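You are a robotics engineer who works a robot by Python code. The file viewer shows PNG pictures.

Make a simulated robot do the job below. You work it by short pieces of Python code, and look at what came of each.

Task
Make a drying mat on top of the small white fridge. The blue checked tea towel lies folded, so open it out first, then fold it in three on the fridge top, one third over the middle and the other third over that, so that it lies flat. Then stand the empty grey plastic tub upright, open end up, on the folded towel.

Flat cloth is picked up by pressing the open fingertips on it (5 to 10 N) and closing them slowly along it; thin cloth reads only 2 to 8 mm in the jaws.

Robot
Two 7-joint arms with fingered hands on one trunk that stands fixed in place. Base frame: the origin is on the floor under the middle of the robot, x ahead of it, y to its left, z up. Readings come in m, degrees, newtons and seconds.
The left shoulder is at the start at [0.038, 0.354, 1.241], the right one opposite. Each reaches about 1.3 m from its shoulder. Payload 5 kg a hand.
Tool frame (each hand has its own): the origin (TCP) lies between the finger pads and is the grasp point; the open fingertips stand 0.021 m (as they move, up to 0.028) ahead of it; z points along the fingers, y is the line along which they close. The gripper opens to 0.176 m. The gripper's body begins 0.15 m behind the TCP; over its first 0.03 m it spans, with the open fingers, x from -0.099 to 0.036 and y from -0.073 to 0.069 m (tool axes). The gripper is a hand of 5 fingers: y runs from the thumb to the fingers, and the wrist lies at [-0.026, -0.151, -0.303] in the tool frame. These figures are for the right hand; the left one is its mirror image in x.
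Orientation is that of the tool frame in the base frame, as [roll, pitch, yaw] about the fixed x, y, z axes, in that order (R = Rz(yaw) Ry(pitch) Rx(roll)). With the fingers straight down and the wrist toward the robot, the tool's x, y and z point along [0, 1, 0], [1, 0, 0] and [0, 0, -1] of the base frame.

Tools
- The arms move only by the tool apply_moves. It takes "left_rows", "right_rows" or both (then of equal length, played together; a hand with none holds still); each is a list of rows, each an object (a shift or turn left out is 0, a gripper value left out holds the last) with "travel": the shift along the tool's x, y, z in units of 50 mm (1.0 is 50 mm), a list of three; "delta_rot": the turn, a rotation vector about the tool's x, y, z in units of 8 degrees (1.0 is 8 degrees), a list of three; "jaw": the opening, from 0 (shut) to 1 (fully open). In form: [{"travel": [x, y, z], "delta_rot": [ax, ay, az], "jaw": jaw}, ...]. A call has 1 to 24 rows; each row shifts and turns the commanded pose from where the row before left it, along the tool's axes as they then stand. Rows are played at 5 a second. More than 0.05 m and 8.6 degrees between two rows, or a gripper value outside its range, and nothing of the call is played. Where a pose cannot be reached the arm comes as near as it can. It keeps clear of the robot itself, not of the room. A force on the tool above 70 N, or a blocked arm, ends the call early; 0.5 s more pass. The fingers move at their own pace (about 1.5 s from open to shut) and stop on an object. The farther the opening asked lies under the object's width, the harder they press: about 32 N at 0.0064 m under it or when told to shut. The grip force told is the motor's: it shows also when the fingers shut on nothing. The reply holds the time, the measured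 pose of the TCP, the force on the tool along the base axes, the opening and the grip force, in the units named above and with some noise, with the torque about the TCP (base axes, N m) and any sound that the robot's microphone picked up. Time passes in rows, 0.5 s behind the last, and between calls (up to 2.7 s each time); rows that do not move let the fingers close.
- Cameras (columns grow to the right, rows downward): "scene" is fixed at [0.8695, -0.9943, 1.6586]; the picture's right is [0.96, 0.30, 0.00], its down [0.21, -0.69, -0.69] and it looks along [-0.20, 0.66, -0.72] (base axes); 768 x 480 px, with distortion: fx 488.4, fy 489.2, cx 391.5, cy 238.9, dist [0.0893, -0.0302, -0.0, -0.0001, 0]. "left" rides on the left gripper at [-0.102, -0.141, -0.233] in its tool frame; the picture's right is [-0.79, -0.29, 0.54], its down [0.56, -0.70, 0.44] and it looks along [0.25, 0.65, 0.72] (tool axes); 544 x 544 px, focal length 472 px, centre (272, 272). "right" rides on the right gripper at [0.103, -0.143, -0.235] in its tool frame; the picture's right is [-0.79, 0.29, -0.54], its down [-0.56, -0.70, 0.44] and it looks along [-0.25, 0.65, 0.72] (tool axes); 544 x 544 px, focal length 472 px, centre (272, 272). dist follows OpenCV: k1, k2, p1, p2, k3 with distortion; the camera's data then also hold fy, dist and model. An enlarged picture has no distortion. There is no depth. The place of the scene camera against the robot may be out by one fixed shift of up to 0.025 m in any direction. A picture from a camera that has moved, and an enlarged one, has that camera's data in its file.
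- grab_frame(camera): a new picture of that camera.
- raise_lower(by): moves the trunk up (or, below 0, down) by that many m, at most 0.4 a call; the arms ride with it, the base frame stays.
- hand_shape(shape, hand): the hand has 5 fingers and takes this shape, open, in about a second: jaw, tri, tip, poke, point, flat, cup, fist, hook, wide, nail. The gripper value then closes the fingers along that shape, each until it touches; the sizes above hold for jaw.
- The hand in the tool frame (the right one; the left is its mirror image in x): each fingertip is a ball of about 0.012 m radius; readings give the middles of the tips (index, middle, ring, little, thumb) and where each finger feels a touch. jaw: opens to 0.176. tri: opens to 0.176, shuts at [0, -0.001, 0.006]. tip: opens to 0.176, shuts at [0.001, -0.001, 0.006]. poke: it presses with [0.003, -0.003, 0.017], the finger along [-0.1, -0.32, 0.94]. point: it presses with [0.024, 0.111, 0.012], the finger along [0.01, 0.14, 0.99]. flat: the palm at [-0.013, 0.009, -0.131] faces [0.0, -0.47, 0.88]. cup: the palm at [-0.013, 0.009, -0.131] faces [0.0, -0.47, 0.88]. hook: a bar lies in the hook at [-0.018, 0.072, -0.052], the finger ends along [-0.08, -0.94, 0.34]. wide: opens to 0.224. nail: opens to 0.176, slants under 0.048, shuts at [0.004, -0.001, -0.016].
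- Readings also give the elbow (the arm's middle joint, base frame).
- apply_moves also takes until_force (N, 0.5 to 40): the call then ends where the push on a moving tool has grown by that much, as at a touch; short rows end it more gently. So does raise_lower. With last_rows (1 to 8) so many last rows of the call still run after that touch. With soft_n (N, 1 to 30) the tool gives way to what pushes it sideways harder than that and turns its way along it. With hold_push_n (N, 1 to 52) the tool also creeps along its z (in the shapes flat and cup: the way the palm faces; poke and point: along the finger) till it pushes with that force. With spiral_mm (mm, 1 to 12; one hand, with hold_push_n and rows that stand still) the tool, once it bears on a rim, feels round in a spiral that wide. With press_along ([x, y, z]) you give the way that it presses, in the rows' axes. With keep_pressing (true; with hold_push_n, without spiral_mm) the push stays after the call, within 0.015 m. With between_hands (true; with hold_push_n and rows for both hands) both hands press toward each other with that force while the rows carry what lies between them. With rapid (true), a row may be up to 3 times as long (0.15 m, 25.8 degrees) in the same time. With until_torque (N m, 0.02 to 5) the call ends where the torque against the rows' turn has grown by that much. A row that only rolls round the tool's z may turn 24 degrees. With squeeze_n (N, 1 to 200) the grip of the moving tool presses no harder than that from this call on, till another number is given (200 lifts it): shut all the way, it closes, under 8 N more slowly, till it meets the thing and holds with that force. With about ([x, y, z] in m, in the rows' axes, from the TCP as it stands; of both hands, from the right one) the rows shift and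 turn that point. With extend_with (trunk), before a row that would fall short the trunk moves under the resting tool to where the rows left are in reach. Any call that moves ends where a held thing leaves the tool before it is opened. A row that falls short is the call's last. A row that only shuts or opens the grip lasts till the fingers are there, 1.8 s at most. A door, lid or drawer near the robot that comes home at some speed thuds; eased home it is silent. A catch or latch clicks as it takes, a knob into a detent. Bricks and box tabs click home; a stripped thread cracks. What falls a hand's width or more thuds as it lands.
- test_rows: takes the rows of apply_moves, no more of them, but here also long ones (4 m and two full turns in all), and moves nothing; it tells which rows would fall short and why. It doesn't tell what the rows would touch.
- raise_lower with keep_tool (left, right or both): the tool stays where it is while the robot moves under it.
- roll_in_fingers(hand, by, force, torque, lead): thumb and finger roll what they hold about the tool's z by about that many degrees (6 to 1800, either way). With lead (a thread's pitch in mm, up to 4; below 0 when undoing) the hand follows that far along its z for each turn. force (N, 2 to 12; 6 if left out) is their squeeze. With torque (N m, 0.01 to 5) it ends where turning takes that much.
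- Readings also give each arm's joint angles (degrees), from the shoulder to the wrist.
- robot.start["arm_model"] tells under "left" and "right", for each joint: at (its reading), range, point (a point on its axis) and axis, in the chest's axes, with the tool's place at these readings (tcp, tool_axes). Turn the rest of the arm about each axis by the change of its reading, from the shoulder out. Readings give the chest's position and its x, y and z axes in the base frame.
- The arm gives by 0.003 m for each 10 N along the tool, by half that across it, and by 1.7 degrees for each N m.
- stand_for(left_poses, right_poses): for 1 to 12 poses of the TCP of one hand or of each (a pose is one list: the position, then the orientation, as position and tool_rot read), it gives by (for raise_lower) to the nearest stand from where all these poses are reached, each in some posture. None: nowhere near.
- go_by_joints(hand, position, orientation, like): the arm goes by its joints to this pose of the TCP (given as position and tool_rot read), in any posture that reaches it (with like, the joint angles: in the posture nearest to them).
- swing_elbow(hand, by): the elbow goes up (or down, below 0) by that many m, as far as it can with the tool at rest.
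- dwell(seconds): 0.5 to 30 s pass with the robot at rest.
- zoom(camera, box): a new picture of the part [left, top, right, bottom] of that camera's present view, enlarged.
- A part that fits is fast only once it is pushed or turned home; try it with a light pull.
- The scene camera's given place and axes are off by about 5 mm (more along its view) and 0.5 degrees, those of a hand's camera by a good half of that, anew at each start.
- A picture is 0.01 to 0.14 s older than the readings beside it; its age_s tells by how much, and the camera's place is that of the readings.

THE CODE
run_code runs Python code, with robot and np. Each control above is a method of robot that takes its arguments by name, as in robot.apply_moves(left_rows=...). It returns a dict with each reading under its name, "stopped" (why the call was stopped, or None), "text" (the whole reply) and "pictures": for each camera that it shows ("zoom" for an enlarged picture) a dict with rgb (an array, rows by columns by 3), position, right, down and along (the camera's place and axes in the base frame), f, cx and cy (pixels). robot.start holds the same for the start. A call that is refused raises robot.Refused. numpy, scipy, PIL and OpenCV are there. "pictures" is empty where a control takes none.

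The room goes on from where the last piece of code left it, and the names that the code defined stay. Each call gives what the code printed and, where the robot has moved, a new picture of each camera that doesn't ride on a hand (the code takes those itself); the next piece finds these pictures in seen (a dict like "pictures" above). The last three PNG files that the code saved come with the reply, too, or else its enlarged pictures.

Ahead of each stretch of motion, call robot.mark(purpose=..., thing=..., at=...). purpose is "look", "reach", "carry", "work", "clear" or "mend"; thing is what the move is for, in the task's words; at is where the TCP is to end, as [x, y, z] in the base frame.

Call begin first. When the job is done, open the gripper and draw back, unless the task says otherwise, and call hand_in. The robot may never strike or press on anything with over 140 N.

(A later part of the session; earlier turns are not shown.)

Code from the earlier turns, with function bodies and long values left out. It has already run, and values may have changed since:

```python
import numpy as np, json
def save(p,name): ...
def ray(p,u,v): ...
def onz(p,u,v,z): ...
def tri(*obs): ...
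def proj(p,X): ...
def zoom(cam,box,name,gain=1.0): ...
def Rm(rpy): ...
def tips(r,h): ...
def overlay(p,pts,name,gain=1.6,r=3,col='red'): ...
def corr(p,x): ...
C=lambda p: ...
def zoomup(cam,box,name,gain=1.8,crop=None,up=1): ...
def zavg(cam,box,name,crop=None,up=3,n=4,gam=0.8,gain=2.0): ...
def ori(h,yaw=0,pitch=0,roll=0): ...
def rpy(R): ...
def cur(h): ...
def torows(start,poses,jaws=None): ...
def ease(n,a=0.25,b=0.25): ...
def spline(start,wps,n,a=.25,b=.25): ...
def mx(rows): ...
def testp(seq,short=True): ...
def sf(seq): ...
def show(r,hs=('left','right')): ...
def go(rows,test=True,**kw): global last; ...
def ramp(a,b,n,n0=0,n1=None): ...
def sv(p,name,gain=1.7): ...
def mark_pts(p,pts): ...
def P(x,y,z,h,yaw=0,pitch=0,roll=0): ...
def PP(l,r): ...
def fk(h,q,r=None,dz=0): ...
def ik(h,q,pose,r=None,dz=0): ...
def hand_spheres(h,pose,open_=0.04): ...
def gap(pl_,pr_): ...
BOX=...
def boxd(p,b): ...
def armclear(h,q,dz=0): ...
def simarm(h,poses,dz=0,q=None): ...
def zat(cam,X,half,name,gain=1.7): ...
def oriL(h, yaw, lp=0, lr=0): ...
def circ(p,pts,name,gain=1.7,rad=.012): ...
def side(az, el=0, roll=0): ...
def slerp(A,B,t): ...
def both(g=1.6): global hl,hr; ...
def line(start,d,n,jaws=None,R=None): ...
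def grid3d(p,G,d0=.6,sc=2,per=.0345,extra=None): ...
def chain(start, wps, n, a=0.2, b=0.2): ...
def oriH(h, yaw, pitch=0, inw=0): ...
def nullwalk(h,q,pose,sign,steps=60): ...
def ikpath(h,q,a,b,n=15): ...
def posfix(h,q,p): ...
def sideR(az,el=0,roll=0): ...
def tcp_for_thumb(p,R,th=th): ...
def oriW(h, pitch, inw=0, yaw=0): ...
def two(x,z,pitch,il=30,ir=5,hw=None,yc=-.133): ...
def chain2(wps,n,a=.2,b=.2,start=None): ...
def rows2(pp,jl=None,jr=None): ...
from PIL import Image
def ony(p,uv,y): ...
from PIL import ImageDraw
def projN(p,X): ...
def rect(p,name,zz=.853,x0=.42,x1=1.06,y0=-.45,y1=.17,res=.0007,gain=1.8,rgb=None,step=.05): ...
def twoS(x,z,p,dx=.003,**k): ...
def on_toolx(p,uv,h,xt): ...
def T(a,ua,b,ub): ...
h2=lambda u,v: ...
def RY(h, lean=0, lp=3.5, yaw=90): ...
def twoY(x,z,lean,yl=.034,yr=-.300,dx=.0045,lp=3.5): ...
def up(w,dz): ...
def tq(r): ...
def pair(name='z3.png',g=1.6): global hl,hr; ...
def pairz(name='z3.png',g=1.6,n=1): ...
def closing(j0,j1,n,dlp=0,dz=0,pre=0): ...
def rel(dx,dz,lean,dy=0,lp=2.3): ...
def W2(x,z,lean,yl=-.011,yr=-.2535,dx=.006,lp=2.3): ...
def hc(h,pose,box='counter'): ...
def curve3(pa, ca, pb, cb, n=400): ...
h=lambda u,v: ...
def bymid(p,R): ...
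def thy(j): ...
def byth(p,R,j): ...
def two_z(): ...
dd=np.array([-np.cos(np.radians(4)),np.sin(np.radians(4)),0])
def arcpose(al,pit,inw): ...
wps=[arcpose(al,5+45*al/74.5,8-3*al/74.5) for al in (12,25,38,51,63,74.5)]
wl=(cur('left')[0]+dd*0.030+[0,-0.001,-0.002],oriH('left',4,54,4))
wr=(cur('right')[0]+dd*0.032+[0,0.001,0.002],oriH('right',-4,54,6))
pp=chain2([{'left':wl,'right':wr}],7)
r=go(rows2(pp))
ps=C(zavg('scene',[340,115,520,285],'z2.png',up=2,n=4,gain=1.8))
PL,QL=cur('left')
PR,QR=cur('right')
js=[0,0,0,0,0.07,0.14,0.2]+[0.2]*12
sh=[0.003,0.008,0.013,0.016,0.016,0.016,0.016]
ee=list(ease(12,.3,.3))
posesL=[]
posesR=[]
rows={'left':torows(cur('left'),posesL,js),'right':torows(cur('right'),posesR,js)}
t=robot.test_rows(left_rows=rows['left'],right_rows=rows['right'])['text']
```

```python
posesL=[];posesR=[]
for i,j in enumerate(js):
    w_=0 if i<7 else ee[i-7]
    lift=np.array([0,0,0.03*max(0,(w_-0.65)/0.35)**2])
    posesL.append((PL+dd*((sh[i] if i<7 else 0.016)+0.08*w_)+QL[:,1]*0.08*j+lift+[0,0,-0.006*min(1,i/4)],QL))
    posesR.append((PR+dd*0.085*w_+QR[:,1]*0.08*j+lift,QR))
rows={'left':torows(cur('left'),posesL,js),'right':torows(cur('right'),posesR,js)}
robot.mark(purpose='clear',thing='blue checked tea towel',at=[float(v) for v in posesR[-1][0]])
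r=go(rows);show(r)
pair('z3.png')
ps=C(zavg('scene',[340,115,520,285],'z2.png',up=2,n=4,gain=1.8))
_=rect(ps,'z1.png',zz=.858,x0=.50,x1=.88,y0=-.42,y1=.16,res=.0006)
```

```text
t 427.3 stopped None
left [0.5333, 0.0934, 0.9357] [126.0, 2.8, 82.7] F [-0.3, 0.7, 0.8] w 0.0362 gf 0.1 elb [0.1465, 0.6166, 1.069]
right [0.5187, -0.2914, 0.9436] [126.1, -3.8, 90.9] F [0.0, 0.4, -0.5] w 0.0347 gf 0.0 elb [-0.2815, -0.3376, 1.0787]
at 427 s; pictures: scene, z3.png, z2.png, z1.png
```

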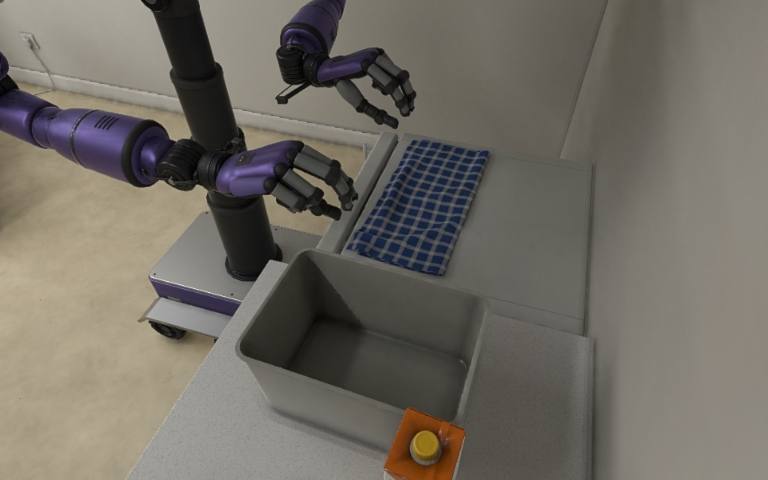

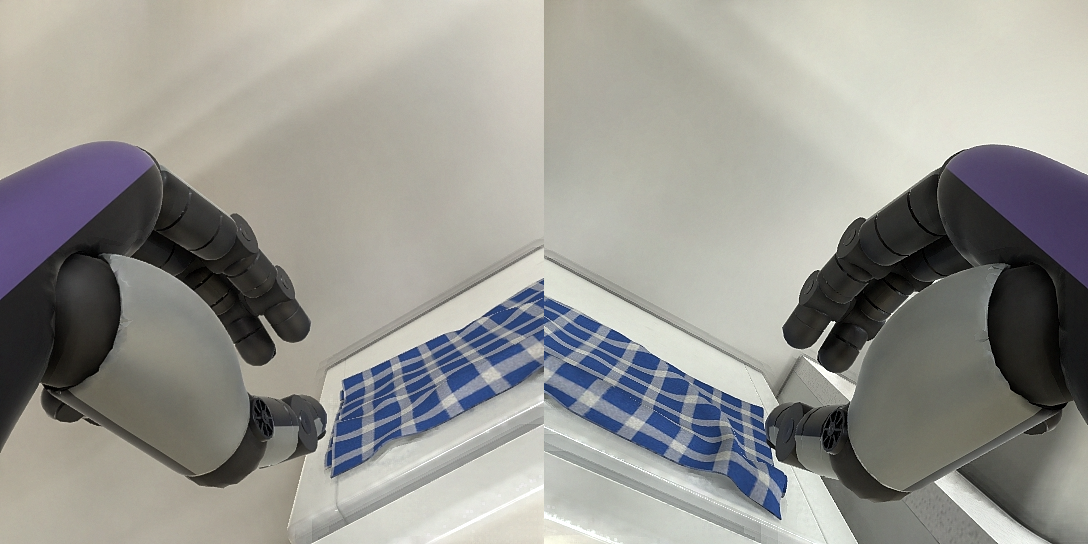

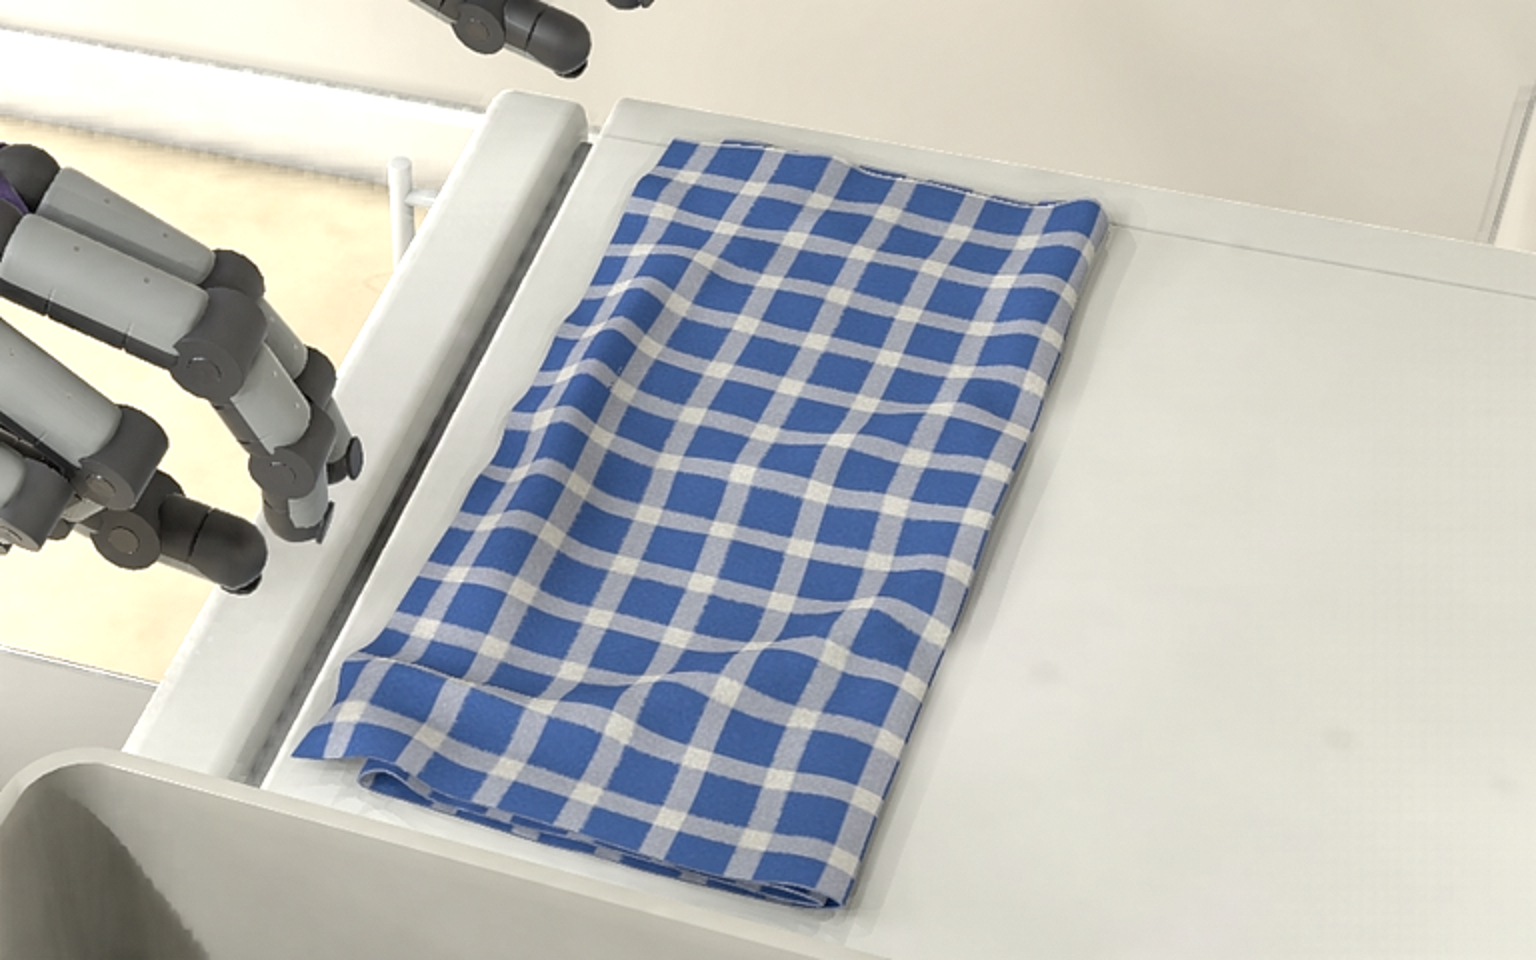

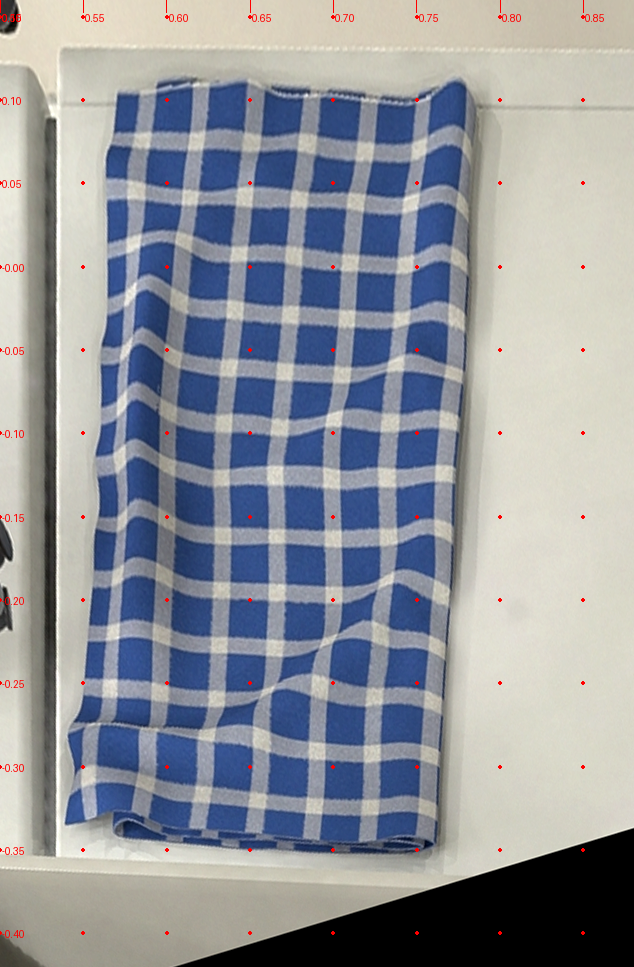

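```python
pr=zavg('right',[0,285,250,535],'z1.png',up=2,n=4,gain=1.7)
pl=zavg('left',[314,260,544,490],'z3.png',up=2,n=4,gain=1.7)
ps2=C(zavg('scene',[340,205,468,285],'z2.png',up=2,n=6,gain=1.8))
```

```text
at 427 s; pictures: z1.png, z3.png, z2.png
```

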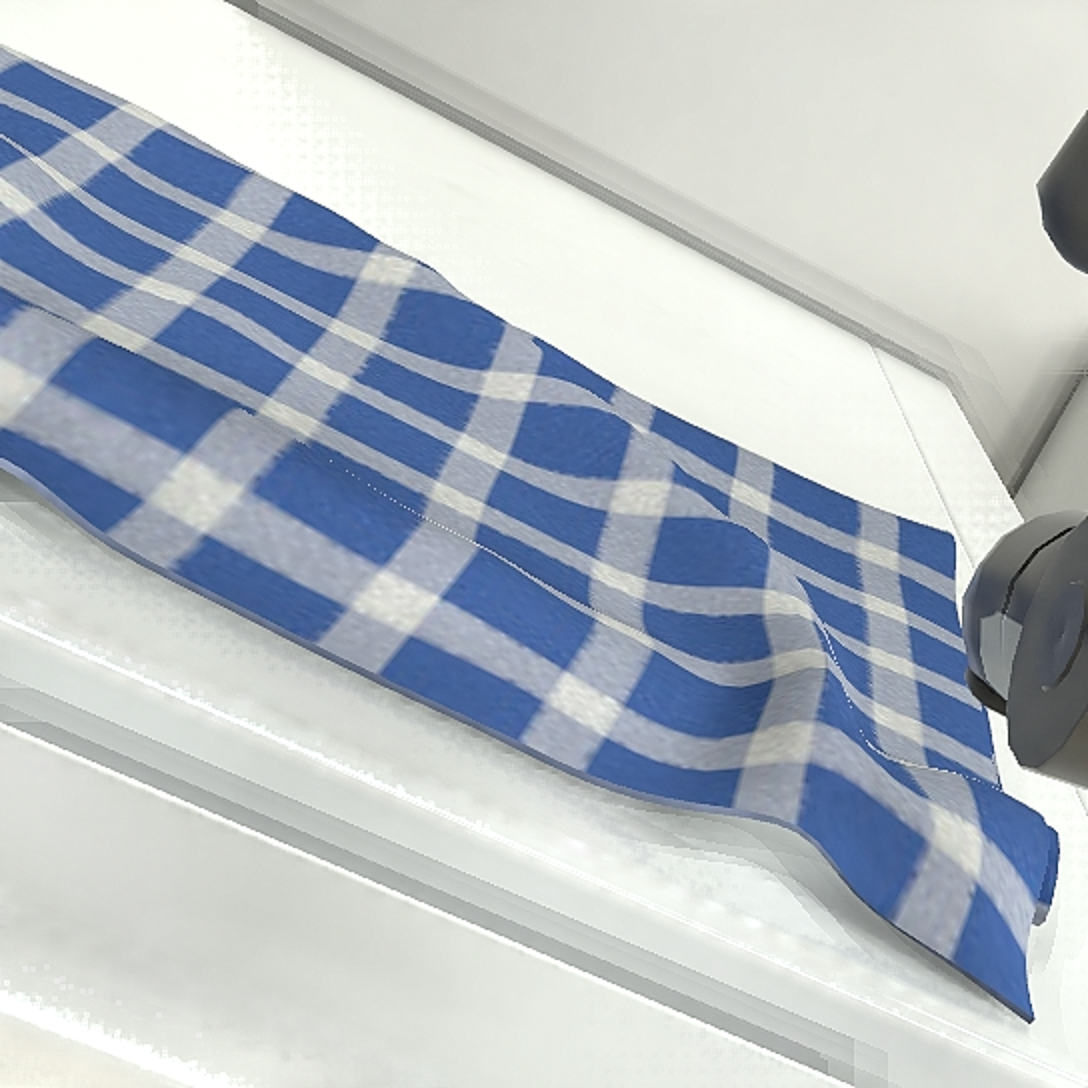

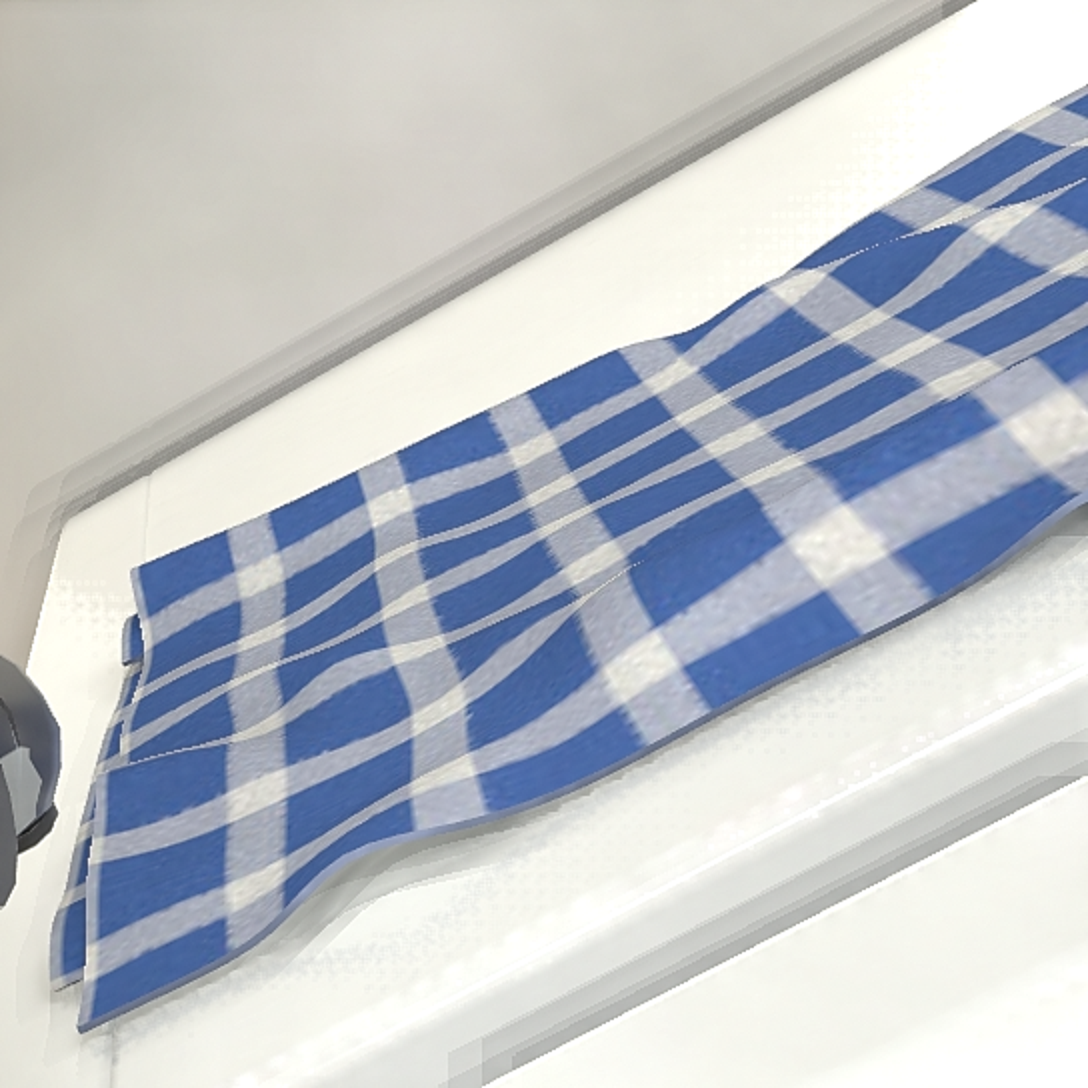

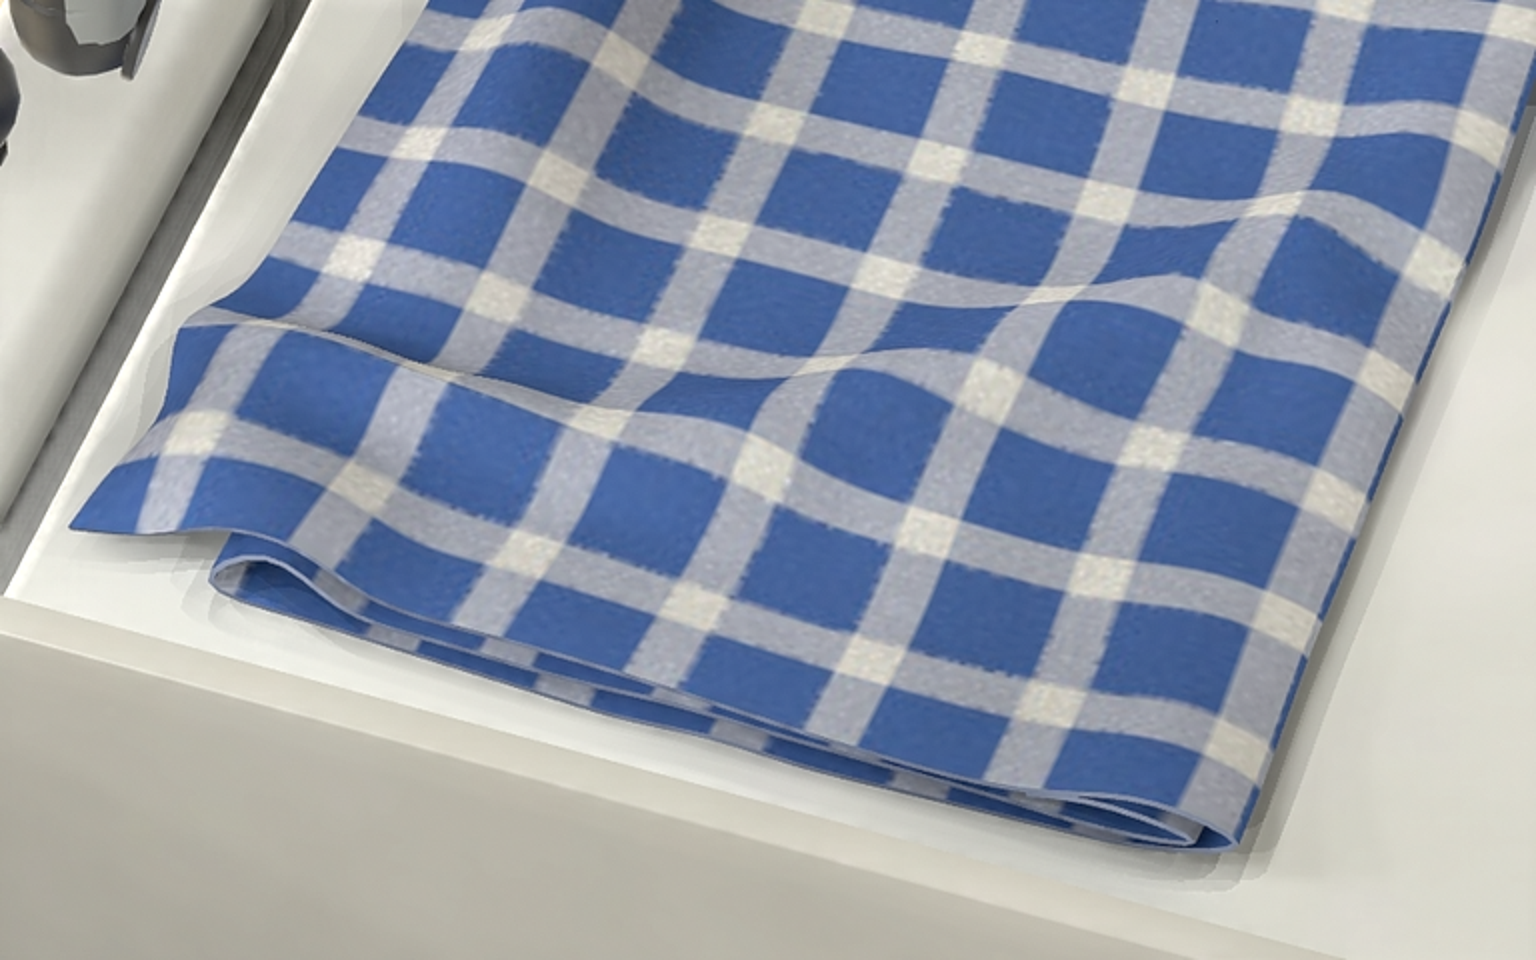

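```python
for nm,a,b in [('corner',(70,527),(1032,1020)),('s13r1',(192,432),(950,835)),('s12r1',(262,325),(782,745)),('s11r1',(350,260),(583,705)),('s10r1',(420,143),(397,600)),('s9r1',(487,35),(197,495)),('s12r2',(420,375),(795,662)),('s12r3',(598,420),(785,602)),('s11r4',(830,368),(640,497)),('s10r5',(1050,297),(512,385)),('s9r6',(1275,205),(392,268)),('s10r3',(720,232),(455,500)),('s13r5',(870,660),(885,607))]:
    print(nm,T(ps2,h(*a),pr,h(*b)))
```

```text
corner (array([ 0.5361, -0.3305,  0.8514]), np.float64(0.0028))
s13r1 (array([ 0.5545, -0.3121,  0.8641]), np.float64(0.0023))
s12r1 (array([ 0.5578, -0.2824,  0.8646]), np.float64(0.0019))
s11r1 (array([ 0.5646, -0.2534,  0.8555]), np.float64(0.0028))
s10r1 (array([ 0.5678, -0.221 ,  0.8574]), np.float64(0.0036))
s9r1 (array([ 0.571 , -0.1883,  0.858 ]), np.float64(0.0034))
s12r2 (array([ 0.5911, -0.2871,  0.866 ]), np.float64(0.0009))
s12r3 (array([ 0.6259, -0.2884,  0.8648]), np.float64(0.0023))
s11r4 (array([ 0.6623, -0.2604,  0.861 ]), np.float64(0.0034))
s10r5 (array([ 0.6971, -0.2303,  0.8609]), np.float64(0.0033))
s9r6 (array([ 0.7328, -0.1968,  0.8636]), np.float64(0.0037))
s10r3 (array([ 0.6305, -0.2262,  0.8551]), np.float64(0.004))
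s13r5 (array([ 0.6878, -0.3236,  0.8558]), np.float64(0.0032))
at 427 s; pictures: none, as the robot has not moved
```

```python
pt=C(zavg('scene',[225,235,505,475],'z1.png',up=2,n=4,gain=1.7))
def oriT(hh,yawW,pit,inw):
    # yawW: heading of the thumb-to-fingers line in the base frame
    s=1 if hh=='right' else -1
    return oriH(hh,s*yawW,pit,inw)
for hh in('right','left'):
    for pit,inw in [(18,0),(18,15),(18,-15)]:
        print(hh,pit,inw)
        print(np.round(oriT(hh,-90,pit,inw).T,2).tolist())
        testp([{hh:(np.array([0.62,-0.42 if hh=='right' else -0.2,1.18]),slerp(cur(hh)[1],oriT(hh,-90,pit,inw),.6))},{hh:(np.array([0.71,-0.543,1.14]),oriT(hh,-90,pit,inw))},{hh:(np.array([0.71,-0.543,1.015]),oriT(hh,-90,pit,inw))},{hh:(np.array([0.68,-0.35,1.08]),oriT(hh,-80,pit,inw))},{hh:(np.array([0.572,-0.113,0.97]),oriT(hh,-3.5,pit,inw))}])
```

```text
right 18 0
[[1.0, 0.0, 0.0], [0.0, -0.95, 0.31], [0.0, -0.31, -0.95]]
every row is in reach
right 18 15
[[0.97, 0.08, 0.25], [0.0, -0.95, 0.31], [0.26, -0.3, -0.92]]
every row is in reach
right 18 -15
[[0.97, -0.08, -0.25], [0.0, -0.95, 0.31], [-0.26, -0.3, -0.92]]
right hand would fall short: row 4 (row 4: the arm would meet the robot's body; short by 0.049 m and 2.0 degrees; another posture of the arm reaches the last pose; with extend_with the robot looks for a place from which the rows are in reach)
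left 18 0
[[1.0, 0.0, 0.0], [0.0, -0.95, 0.31], [0.0, -0.31, -0.95]]
left hand would fall short: row 2, 3, 4 (row 2: joint 2 at its end (1 is at the shoulder); short by 0.037 m and 4.0 degrees; another posture of the arm reaches the last pose; with extend_with the robot looks for a place from which the rows are in reach)
left 18 15
[[0.97, -0.08, -0.25], [0.0, -0.95, 0.31], [-0.26, -0.3, -0.92]]
left hand would fall short: row 2, 3, 4, 5 (row 2: joint 2 at its end (1 is at the shoulder); short by 0.068 m and 8.0 degrees; another posture of the arm reaches the last pose; with extend_with the robot looks for a place from which the rows are in reach)
left 18 -15
[[0.97, 0.08, 0.25], [0.0, -0.95, 0.31], [0.26, -0.3, -0.92]]
left hand would fall short: row 2, 3 (row 2: joint 2 at its end (1 is at the shoulder); short by 0.01 m and 1.0 degrees; another posture of the arm reaches the last pose; with extend_with the robot looks for a place from which the rows are in reach)
at 427 s; pictures: scene, z1.png
```

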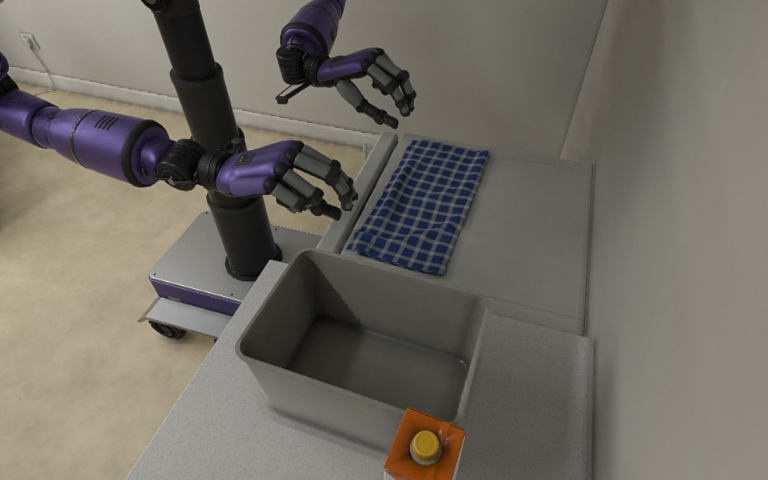

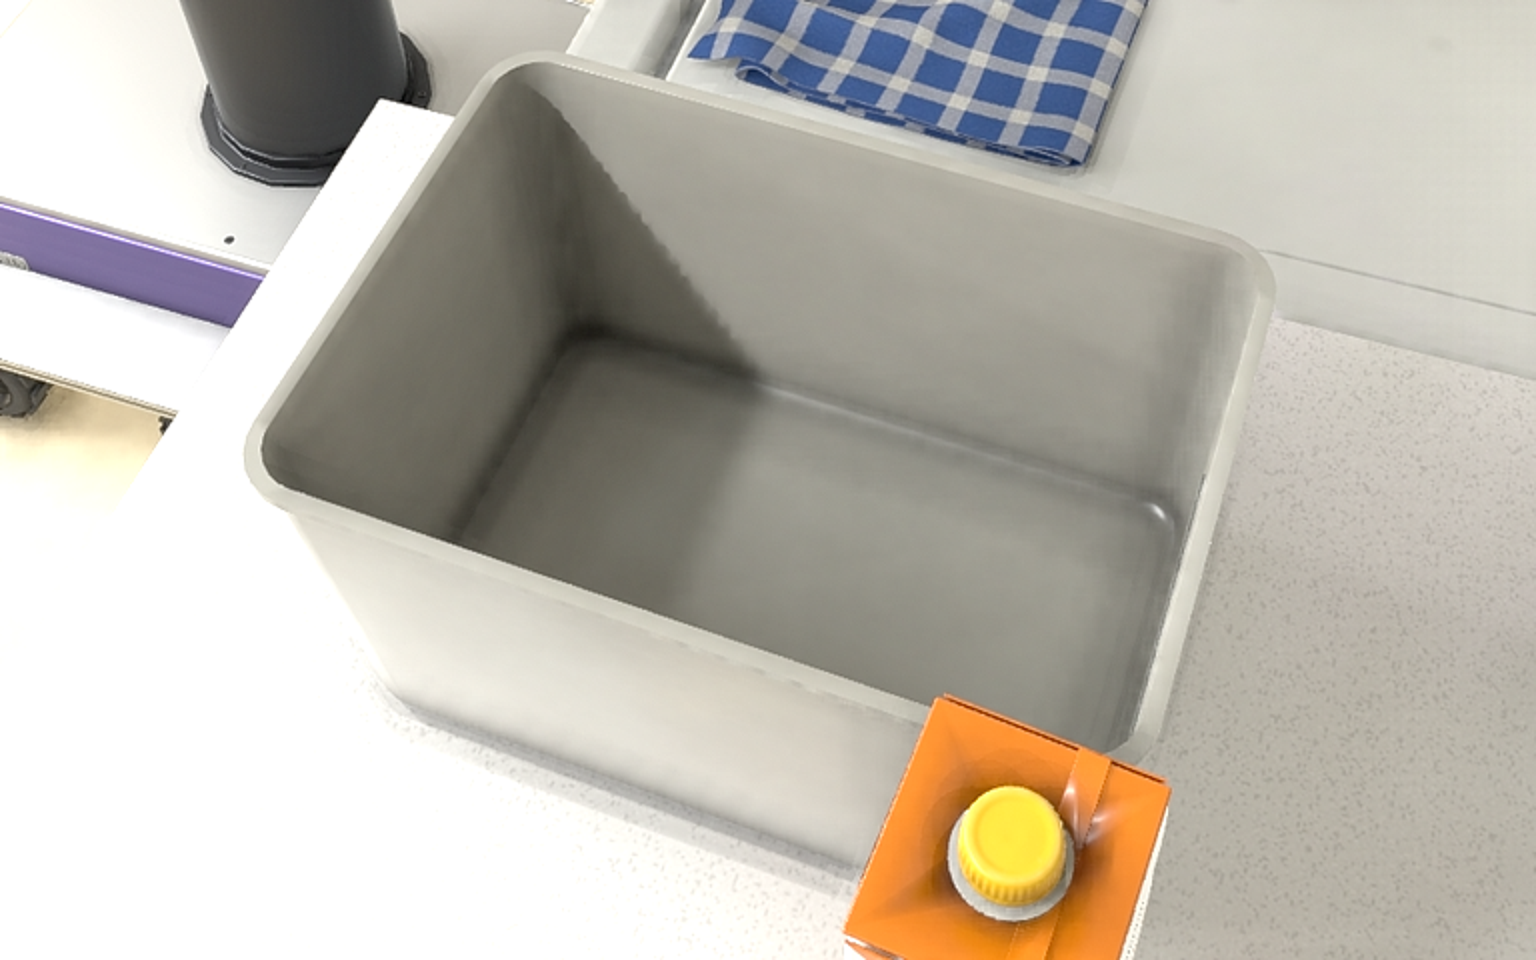

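```python
print('base right',onz(pt,*h(420,718),.912),onz(pt,*h(850,872),.912))
print('base left in',onz(pt,*h(640,345),.914),onz(pt,*h(1110,488),.914))
print('base near in',onz(pt,*h(545,375),.914),onz(pt,*h(470,505),.914),'far in',onz(pt,*h(1178,560),.914),onz(pt,*h(1145,690),.914))
for z in (1.06,1.07,1.08):
    print(z,'left outer',onz(pt,*h(620,68),z),onz(pt,*h(1200,224),z),'left inner',onz(pt,*h(620,82),z),onz(pt,*h(1200,241),z))
    print('   right inner',onz(pt,*h(330,503),z),onz(pt,*h(900,697),z),'near inner',onz(pt,*h(470,115),z),onz(pt,*h(290,405),z),'far inner',onz(pt,*h(1245,345),z),onz(pt,*h(1150,690),z))
```

```text
base right [ 0.5874 -0.7332  0.912 ] [ 0.7634 -0.7399  0.912 ]
base left in [ 0.6047 -0.55    0.914 ] [ 0.8191 -0.5594  0.914 ]
base near in [ 0.5707 -0.5767  0.914 ] [ 0.5669 -0.6446  0.914 ] far in [ 0.8526 -0.5836  0.914 ] [ 0.8513 -0.6416  0.914 ]
1.06 left outer [ 0.5982 -0.5177  1.06  ] [ 0.8353 -0.5284  1.06  ] left inner [ 0.6011 -0.5247  1.06  ] [ 0.8369 -0.5362  1.06  ]
   right inner [ 0.5805 -0.7279  1.06  ] [ 0.7819 -0.7369  1.06  ] near inner [ 0.5512 -0.5579  1.06  ] [ 0.5488 -0.6977  1.06  ] far inner [ 0.8608 -0.5769  1.06  ] [ 0.8551 -0.712   1.06  ]
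1.07 left outer [ 0.6027 -0.5259  1.07  ] [ 0.8358 -0.5363  1.07  ] left inner [ 0.6055 -0.5327  1.07  ] [ 0.8373 -0.544   1.07  ]
   right inner [ 0.5853 -0.7325  1.07  ] [ 0.7832 -0.7413  1.07  ] near inner [ 0.5564 -0.5654  1.07  ] [ 0.5542 -0.7028  1.07  ] far inner [ 0.8608 -0.5841  1.07  ] [ 0.8552 -0.7169  1.07  ]
1.08 left outer [ 0.6071 -0.534   1.08  ] [ 0.8363 -0.5443  1.08  ] left inner [ 0.6099 -0.5408  1.08  ] [ 0.8377 -0.5519  1.08  ]
   right inner [ 0.5901 -0.7371  1.08  ] [ 0.7846 -0.7457  1.08  ] near inner [ 0.5617 -0.5729  1.08  ] [ 0.5595 -0.7079  1.08  ] far inner [ 0.8608 -0.5912  1.08  ] [ 0.8554 -0.7218  1.08  ]
at 427 s; pictures: none, as the robot has not moved
```

```python
BOX['tub']=BOX['tub'];print(BOX)
RT=oriT('right',-92.4,18,2)
hov=(np.array([0.714,-0.547,1.138]),RT)
Q0=cur('right')[1];park=(np.array([0.47,0.24,1.04]),oriH('left',10,40,5))
QL0=cur('left')[1];PL0=cur('left')[0]
def lw(t): return (PL0+(park[0]-PL0)*t,slerp(QL0,park[1],t))
wps=[{'right':(np.array([0.545,-0.33,1.06]),oriT('right',-25,42,5)),'left':lw(.4)},{'right':(np.array([0.63,-0.44,1.155]),oriT('right',-62,27,4)),'left':lw(.85)},{'right':hov,'left':lw(1)}]
pp=chain2(wps,22,.2,.3)
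rows=rows2(pp);print(mx(rows['right']),min(gap(a,b) for a,b in zip(pp['left'],pp['right'])))
print(min(hc('right',p,'tub')[1] for p in pp['right']),min(hc('right',p)[1] for p in pp['right']))
q=simarm('right',pp['right'])
print(robot.test_rows(left_rows=rows['left'],right_rows=rows['right'])['text'][:600])
```

```text
{'tub': ([0.55, -0.75, 0.9], [0.87, -0.53, 1.08]), 'counter': ([0.425, -1.5, 0], [1.05, -0.45, 0.912]), 'wall': ([1.045, -2, 0], [2, 2, 3]), 'carton': ([0.78, -0.86, 0.9], [0.88, -0.76, 1.17])}
(np.float64(0.6), np.float64(0.73)) 0.14266853770739926
0.043 0.084
right q [ 35. -19.  12. 100. -81. -99.  50.] err 0.0 elbow [ 0.3267 -0.2014  1.1095] {'tub': 0.04, 'counter': 0.095, 'wall': 0.186, 'carton': 0.166}
left hand would fall short: row 14, 15, 16, 17, 19 (row 14: joint 4 at its end (1 is at the shoulder); short by 0.007 m and 1.0 degrees; the last pose is in reach with the trunk moved by 0.05 m; with extend_with the robot looks for a place from which the rows are in reach)
left fingertips at the last pose, as now bent (base frame): [[0.494, 0.22, 1.055], [0.501, 0.249, 1.053], [0.411, 0.303, 1.104], [0.408, 0.324, 1.11], [0.449, 0.243, 1.016]]
right fingertips at the last pose, as now bent (base frame): [[0.726, -0.579, 1.142], [0.696, -0.578, 1.141], [0.667, -0.504, 1.226], [0.647, -0.498, 1.
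at 427 s; pictures: scene
```

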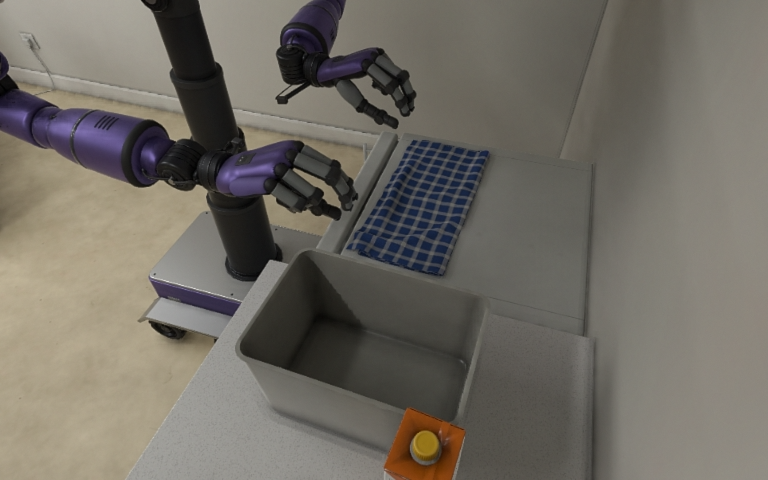

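```python
park=(np.array([0.52,0.30,0.99]),oriH('left',6,45,4))
wps=[{'right':(np.array([0.545,-0.33,1.06]),oriT('right',-25,42,5)),'left':lw(.4)},{'right':(np.array([0.63,-0.44,1.155]),oriT('right',-62,27,4)),'left':lw(.85)},{'right':hov,'left':lw(1)}]
pp=chain2(wps,22,.2,.3)
rows=rows2(pp)
robot.mark(purpose='reach',thing='empty grey plastic tub',at=[0.714,-0.549,1.025])
r=go(rows);show(r);print(r['right_joint angles'])
last=robot.hand_shape(shape='jaw',hand='right');show(last,('right',));print(tips(last,'right'))
hr=robot.grab_frame(camera='right')['pictures']['right']
Image.fromarray(np.clip(hr['rgb'].astype(float)*1.5,0,255).astype(np.uint8)).resize((1088,1088),Image.BICUBIC).save('z1.png')
```

```text
t 435.5 stopped None
left [0.5204, 0.3001, 0.9904] [135.2, 2.7, 81.3] F [-0.2, 0.4, 0.7] w 0.0362 gf 0.1 elb [0.0982, 0.8016, 1.2654]
right [0.7133, -0.546, 1.1395] [161.6, -1.8, -2.0] F [-0.2, 0.8, 0.8] w 0.0348 gf 0.1 elb [0.3227, -0.328, 1.0817]
[33.4, -3.1, -2.7, 103.3, 112.1, 116.2, -126.7]
t 436.4 stopped None
right [0.7125, -0.548, 1.1386] [161.7, -1.9, -1.9] F [0.8, -0.5, 0.2] w 0.1696 gf 0.0 elb [0.3199, -0.3253, 1.0793]
[[ 0.7191 -0.6435  1.1633]
 [ 0.6897 -0.643   1.1609]
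 [ 0.66   -0.633   1.164 ]
 [ 0.6335 -0.6148  1.1853]
 [ 0.7166 -0.4542  1.1034]]
at 437 s; pictures: scene, z1.png
```

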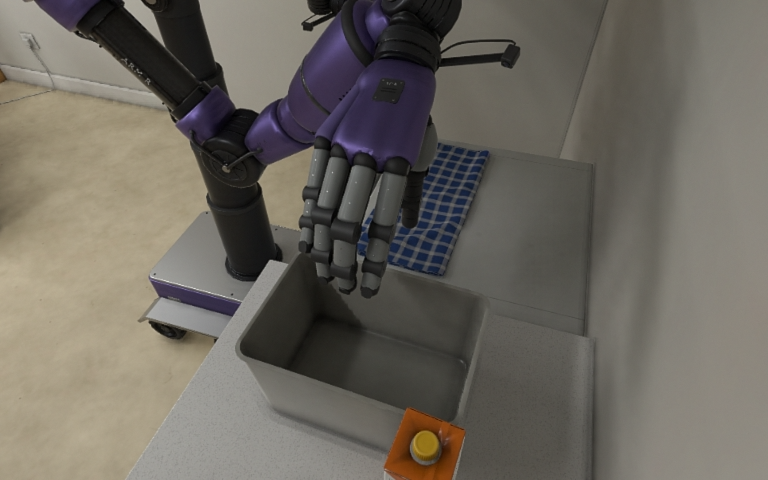

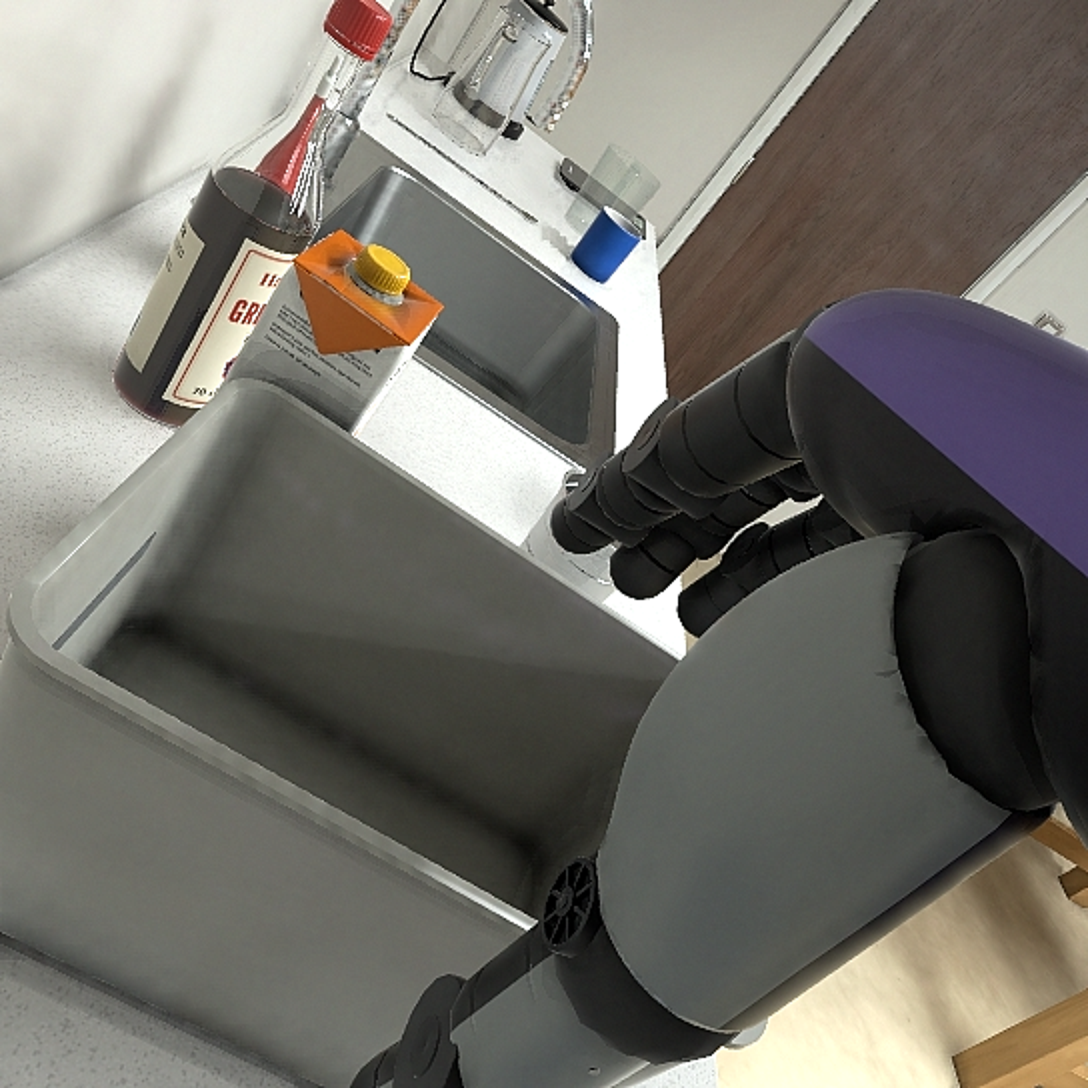

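```python
from PIL import Image
s=robot.grab_frame(camera='scene')['pictures']['scene']
r_=robot.grab_frame(camera='right')['pictures']['right']
Image.fromarray(s['rgb']).resize((1536,960)).save('s.png')
Image.fromarray(r_['rgb']).resize((1088,1088)).save('r.png')
print(last['text'])
```

```text
clock: 436.4
left_position: [0.5203, 0.2998, 0.9903]
left_tool_rot: [135.2, 2.7, 81.3]
left_contact_force: [0.7, -0.7, -0.1]
left_ft_torque: [0.0, 0.01, 0.02]
left_grip_width: 0.0362
left_gripper_force: 0.0
left_shape: tri
left_fingertips: [[-0.0146, 0.0301, 0.0074], [0.0152, 0.0298, 0.0074], [0.0438, -0.0128, -0.0972], [0.0631, -0.0139, -0.1075], [0.0, -0.0323, 0.0051]]
left_joint angles: [18.8, 67.3, -83.3, 137.9, -62.6, -69.0, 107.6]
left_elbow: [0.0982, 0.8016, 1.2654]
right_position: [0.7125, -0.548, 1.1386]
right_tool_rot: [161.7, -1.9, -1.9]
right_contact_force: [0.8, -0.5, 0.2]
right_ft_torque: [-0.06, 0.0, 0.07]
right_grip_width: 0.1696
right_gripper_force: 0.0
right_shape: jaw
right_fingertips: [[0.0106, 0.098, 0.0068], [-0.0189, 0.0981, 0.0083], [-0.0488, 0.0908, 0.0016], [-0.0752, 0.0813, -0.025], [-0.0002, -0.1002, 0.0039]]
right_joint angles: [33.1, -3.0, -2.7, 103.5, 112.2, 116.0, -126.7]
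right_elbow: [0.3199, -0.3253, 1.0793]
trunk travel left (down, up): [-0.635, 0.166]
chest position: [0.022, -0.0007, 1.4775]
chest axes: [[0.9998, 0.0, -0.0194], [0.0, 1.0, 0.0], [0.0194, 0.0, 0.9998]]
stops so far: 1, the hardest at 119 N
at 439 s; pictures: s.png, r.png
```

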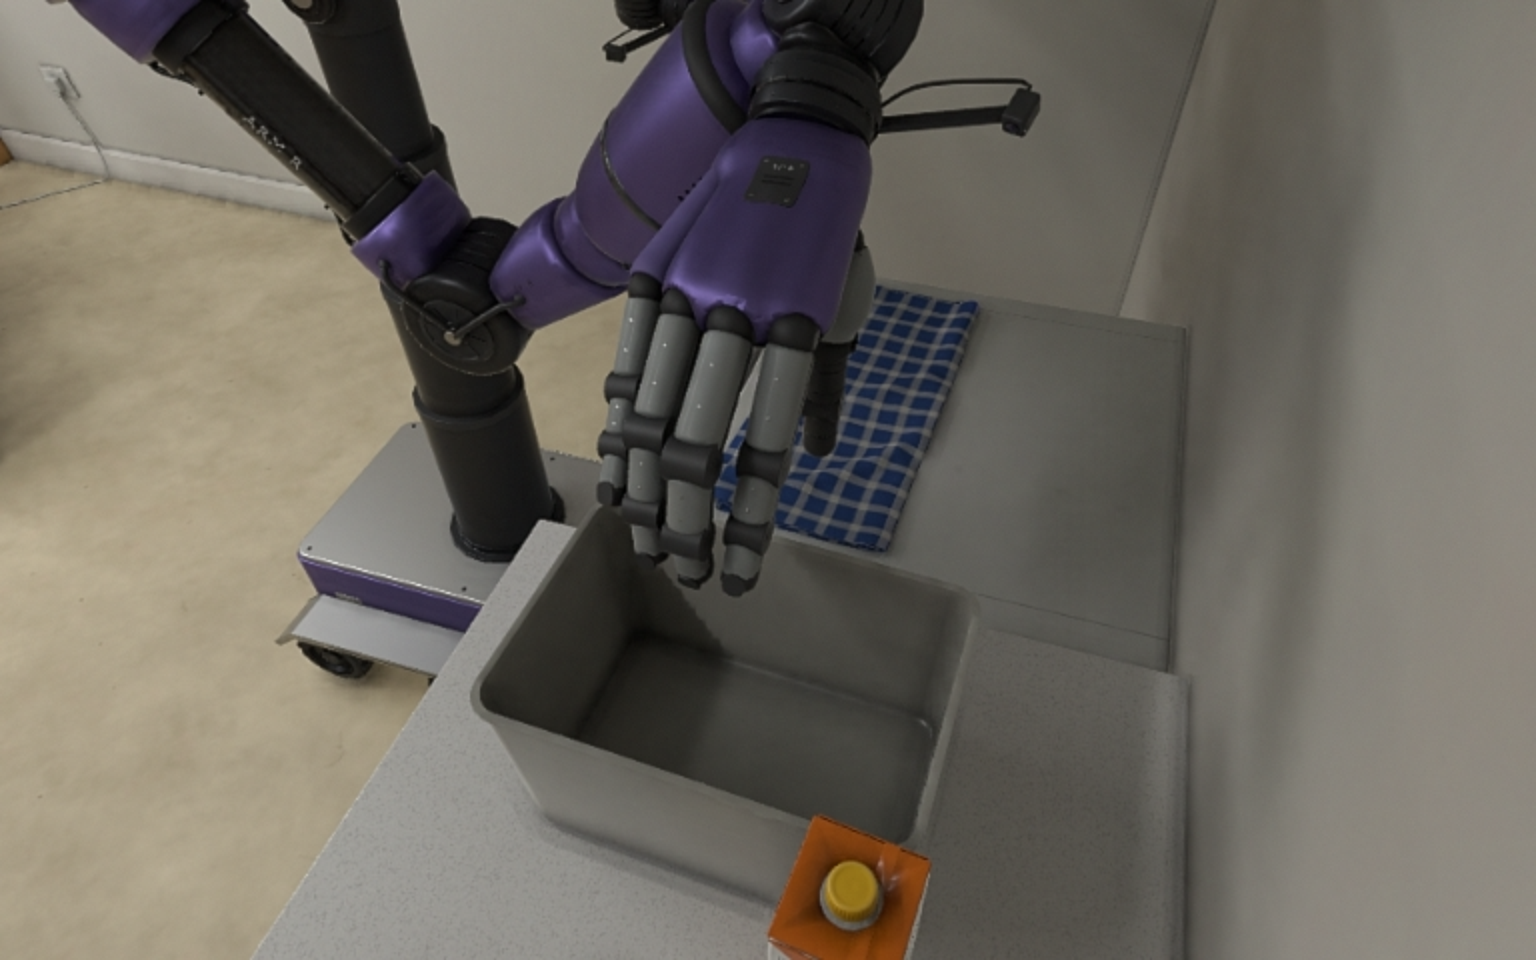

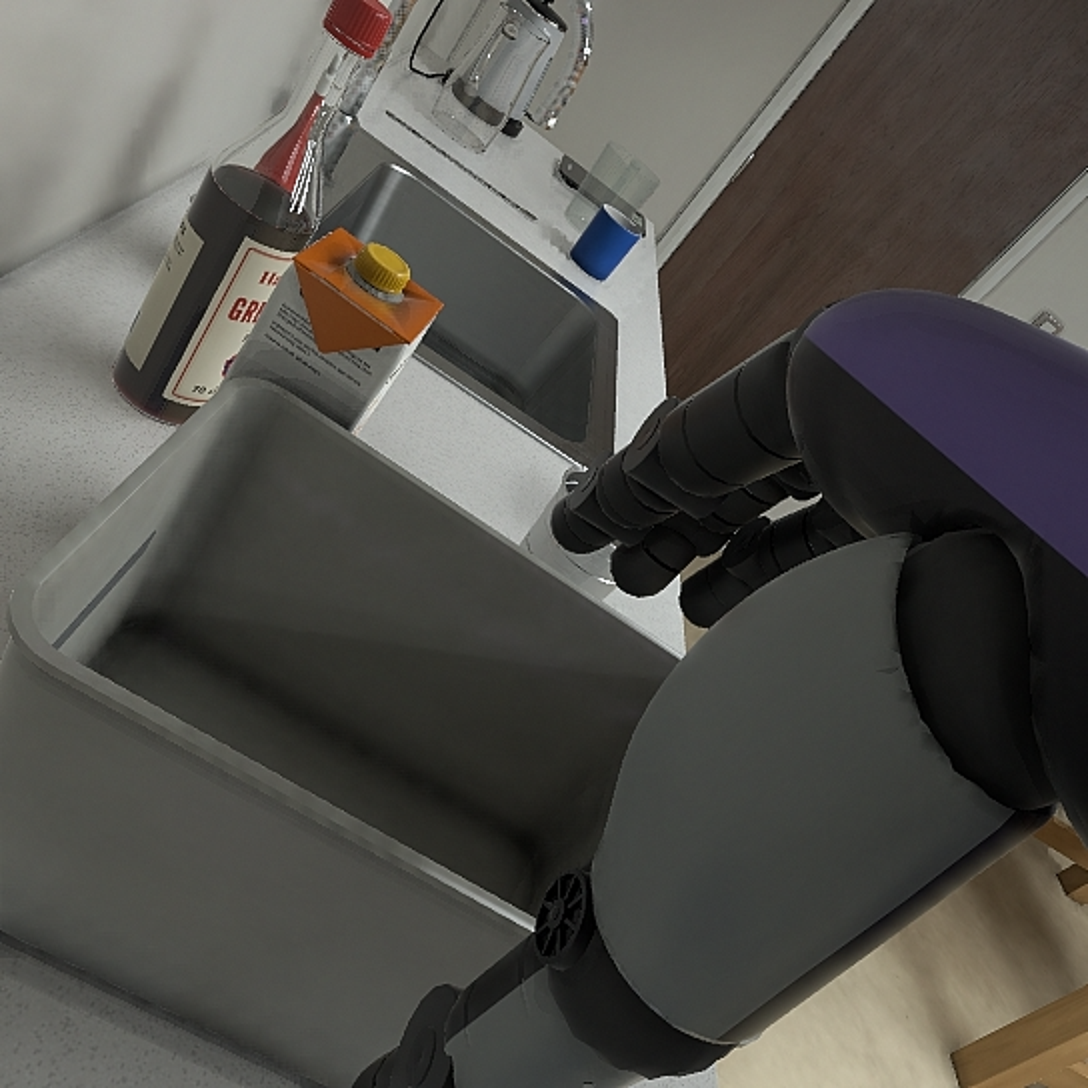

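```python
print(np.round(RT,3)); print(np.round(cur('right')[1],3))
sc=C(s)
# overlay rim model
def rimpts(cx,cy,L,W,z,ang,r=0.03):
    pts=[]
    for (sx,sy,a0) in [(1,1,0),(-1,1,90),(-1,-1,180),(1,-1,270)]:
        for a in np.radians(np.linspace(a0,a0+90,7)):
            pts.append([sx*(L/2-r)+r*np.cos(a),sy*(W/2-r)+r*np.sin(a)])
    pts=np.array(pts+[pts[0]]);c,s_=np.cos(np.radians(ang)),np.sin(np.radians(ang))
    P=pts@np.array([[c,s_],[-s_,c]])+[cx,cy]
    return np.c_[P,np.full(len(P),z)]
print(T(sc,(975/2,600/2),r_,(15/2,620/2)))
for uv in [(100,678),(300,790),(520,925)]:
    print('outer rim left', np.round(onz(r_,uv[0]/2,(uv[1]+22)/2,1.08),4), 'inner', np.round(onz(r_,uv[0]/2,(uv[1]-2)/2,1.08),4))
for pic,name,k in [(sc,'s.png',2),(r_,'r.png',2)]:
    im=Image.fromarray(np.clip(pic['rgb'].astype(float)*1.5,0,255).astype(np.uint8)).resize((pic['rgb'].shape[1]*k,pic['rgb'].shape[0]*k),Image.BICUBIC);d=ImageDraw.Draw(im)
    for P,col in [(rimpts(.71,-.646,.32,.22,1.08,-2.4),'red'),(rimpts(.71,-.646,.285,.185,.91,-2.4),'yellow')]:
        d.line([tuple((proj(pic,p)+.5)*k-.5) for p in P],fill=col)
    u=proj(pic,[.714,-.549,1.025])*k; d.ellipse([u[0]-4,u[1]-4,u[0]+4,u[1]+4],outline='lime')
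    im.save(name)
```

```text
[[ 0.999 -0.04   0.022]
 [-0.031 -0.95  -0.31 ]
 [ 0.033  0.309 -0.95 ]]
[[ 0.999 -0.042  0.021]
 [-0.033 -0.949 -0.315]
 [ 0.033  0.314 -0.949]]
(array([ 0.8601, -0.5536,  1.0778]), np.float64(0.0019))
outer rim left [ 0.8259 -0.5397  1.08  ] inner [ 0.8298 -0.5476  1.08  ]
outer rim left [ 0.7576 -0.5359  1.08  ] inner [ 0.7603 -0.5441  1.08  ]
outer rim left [ 0.673  -0.5271  1.08  ] inner [ 0.674  -0.5356  1.08  ]
at 439 s; pictures: s.png, r.png
```

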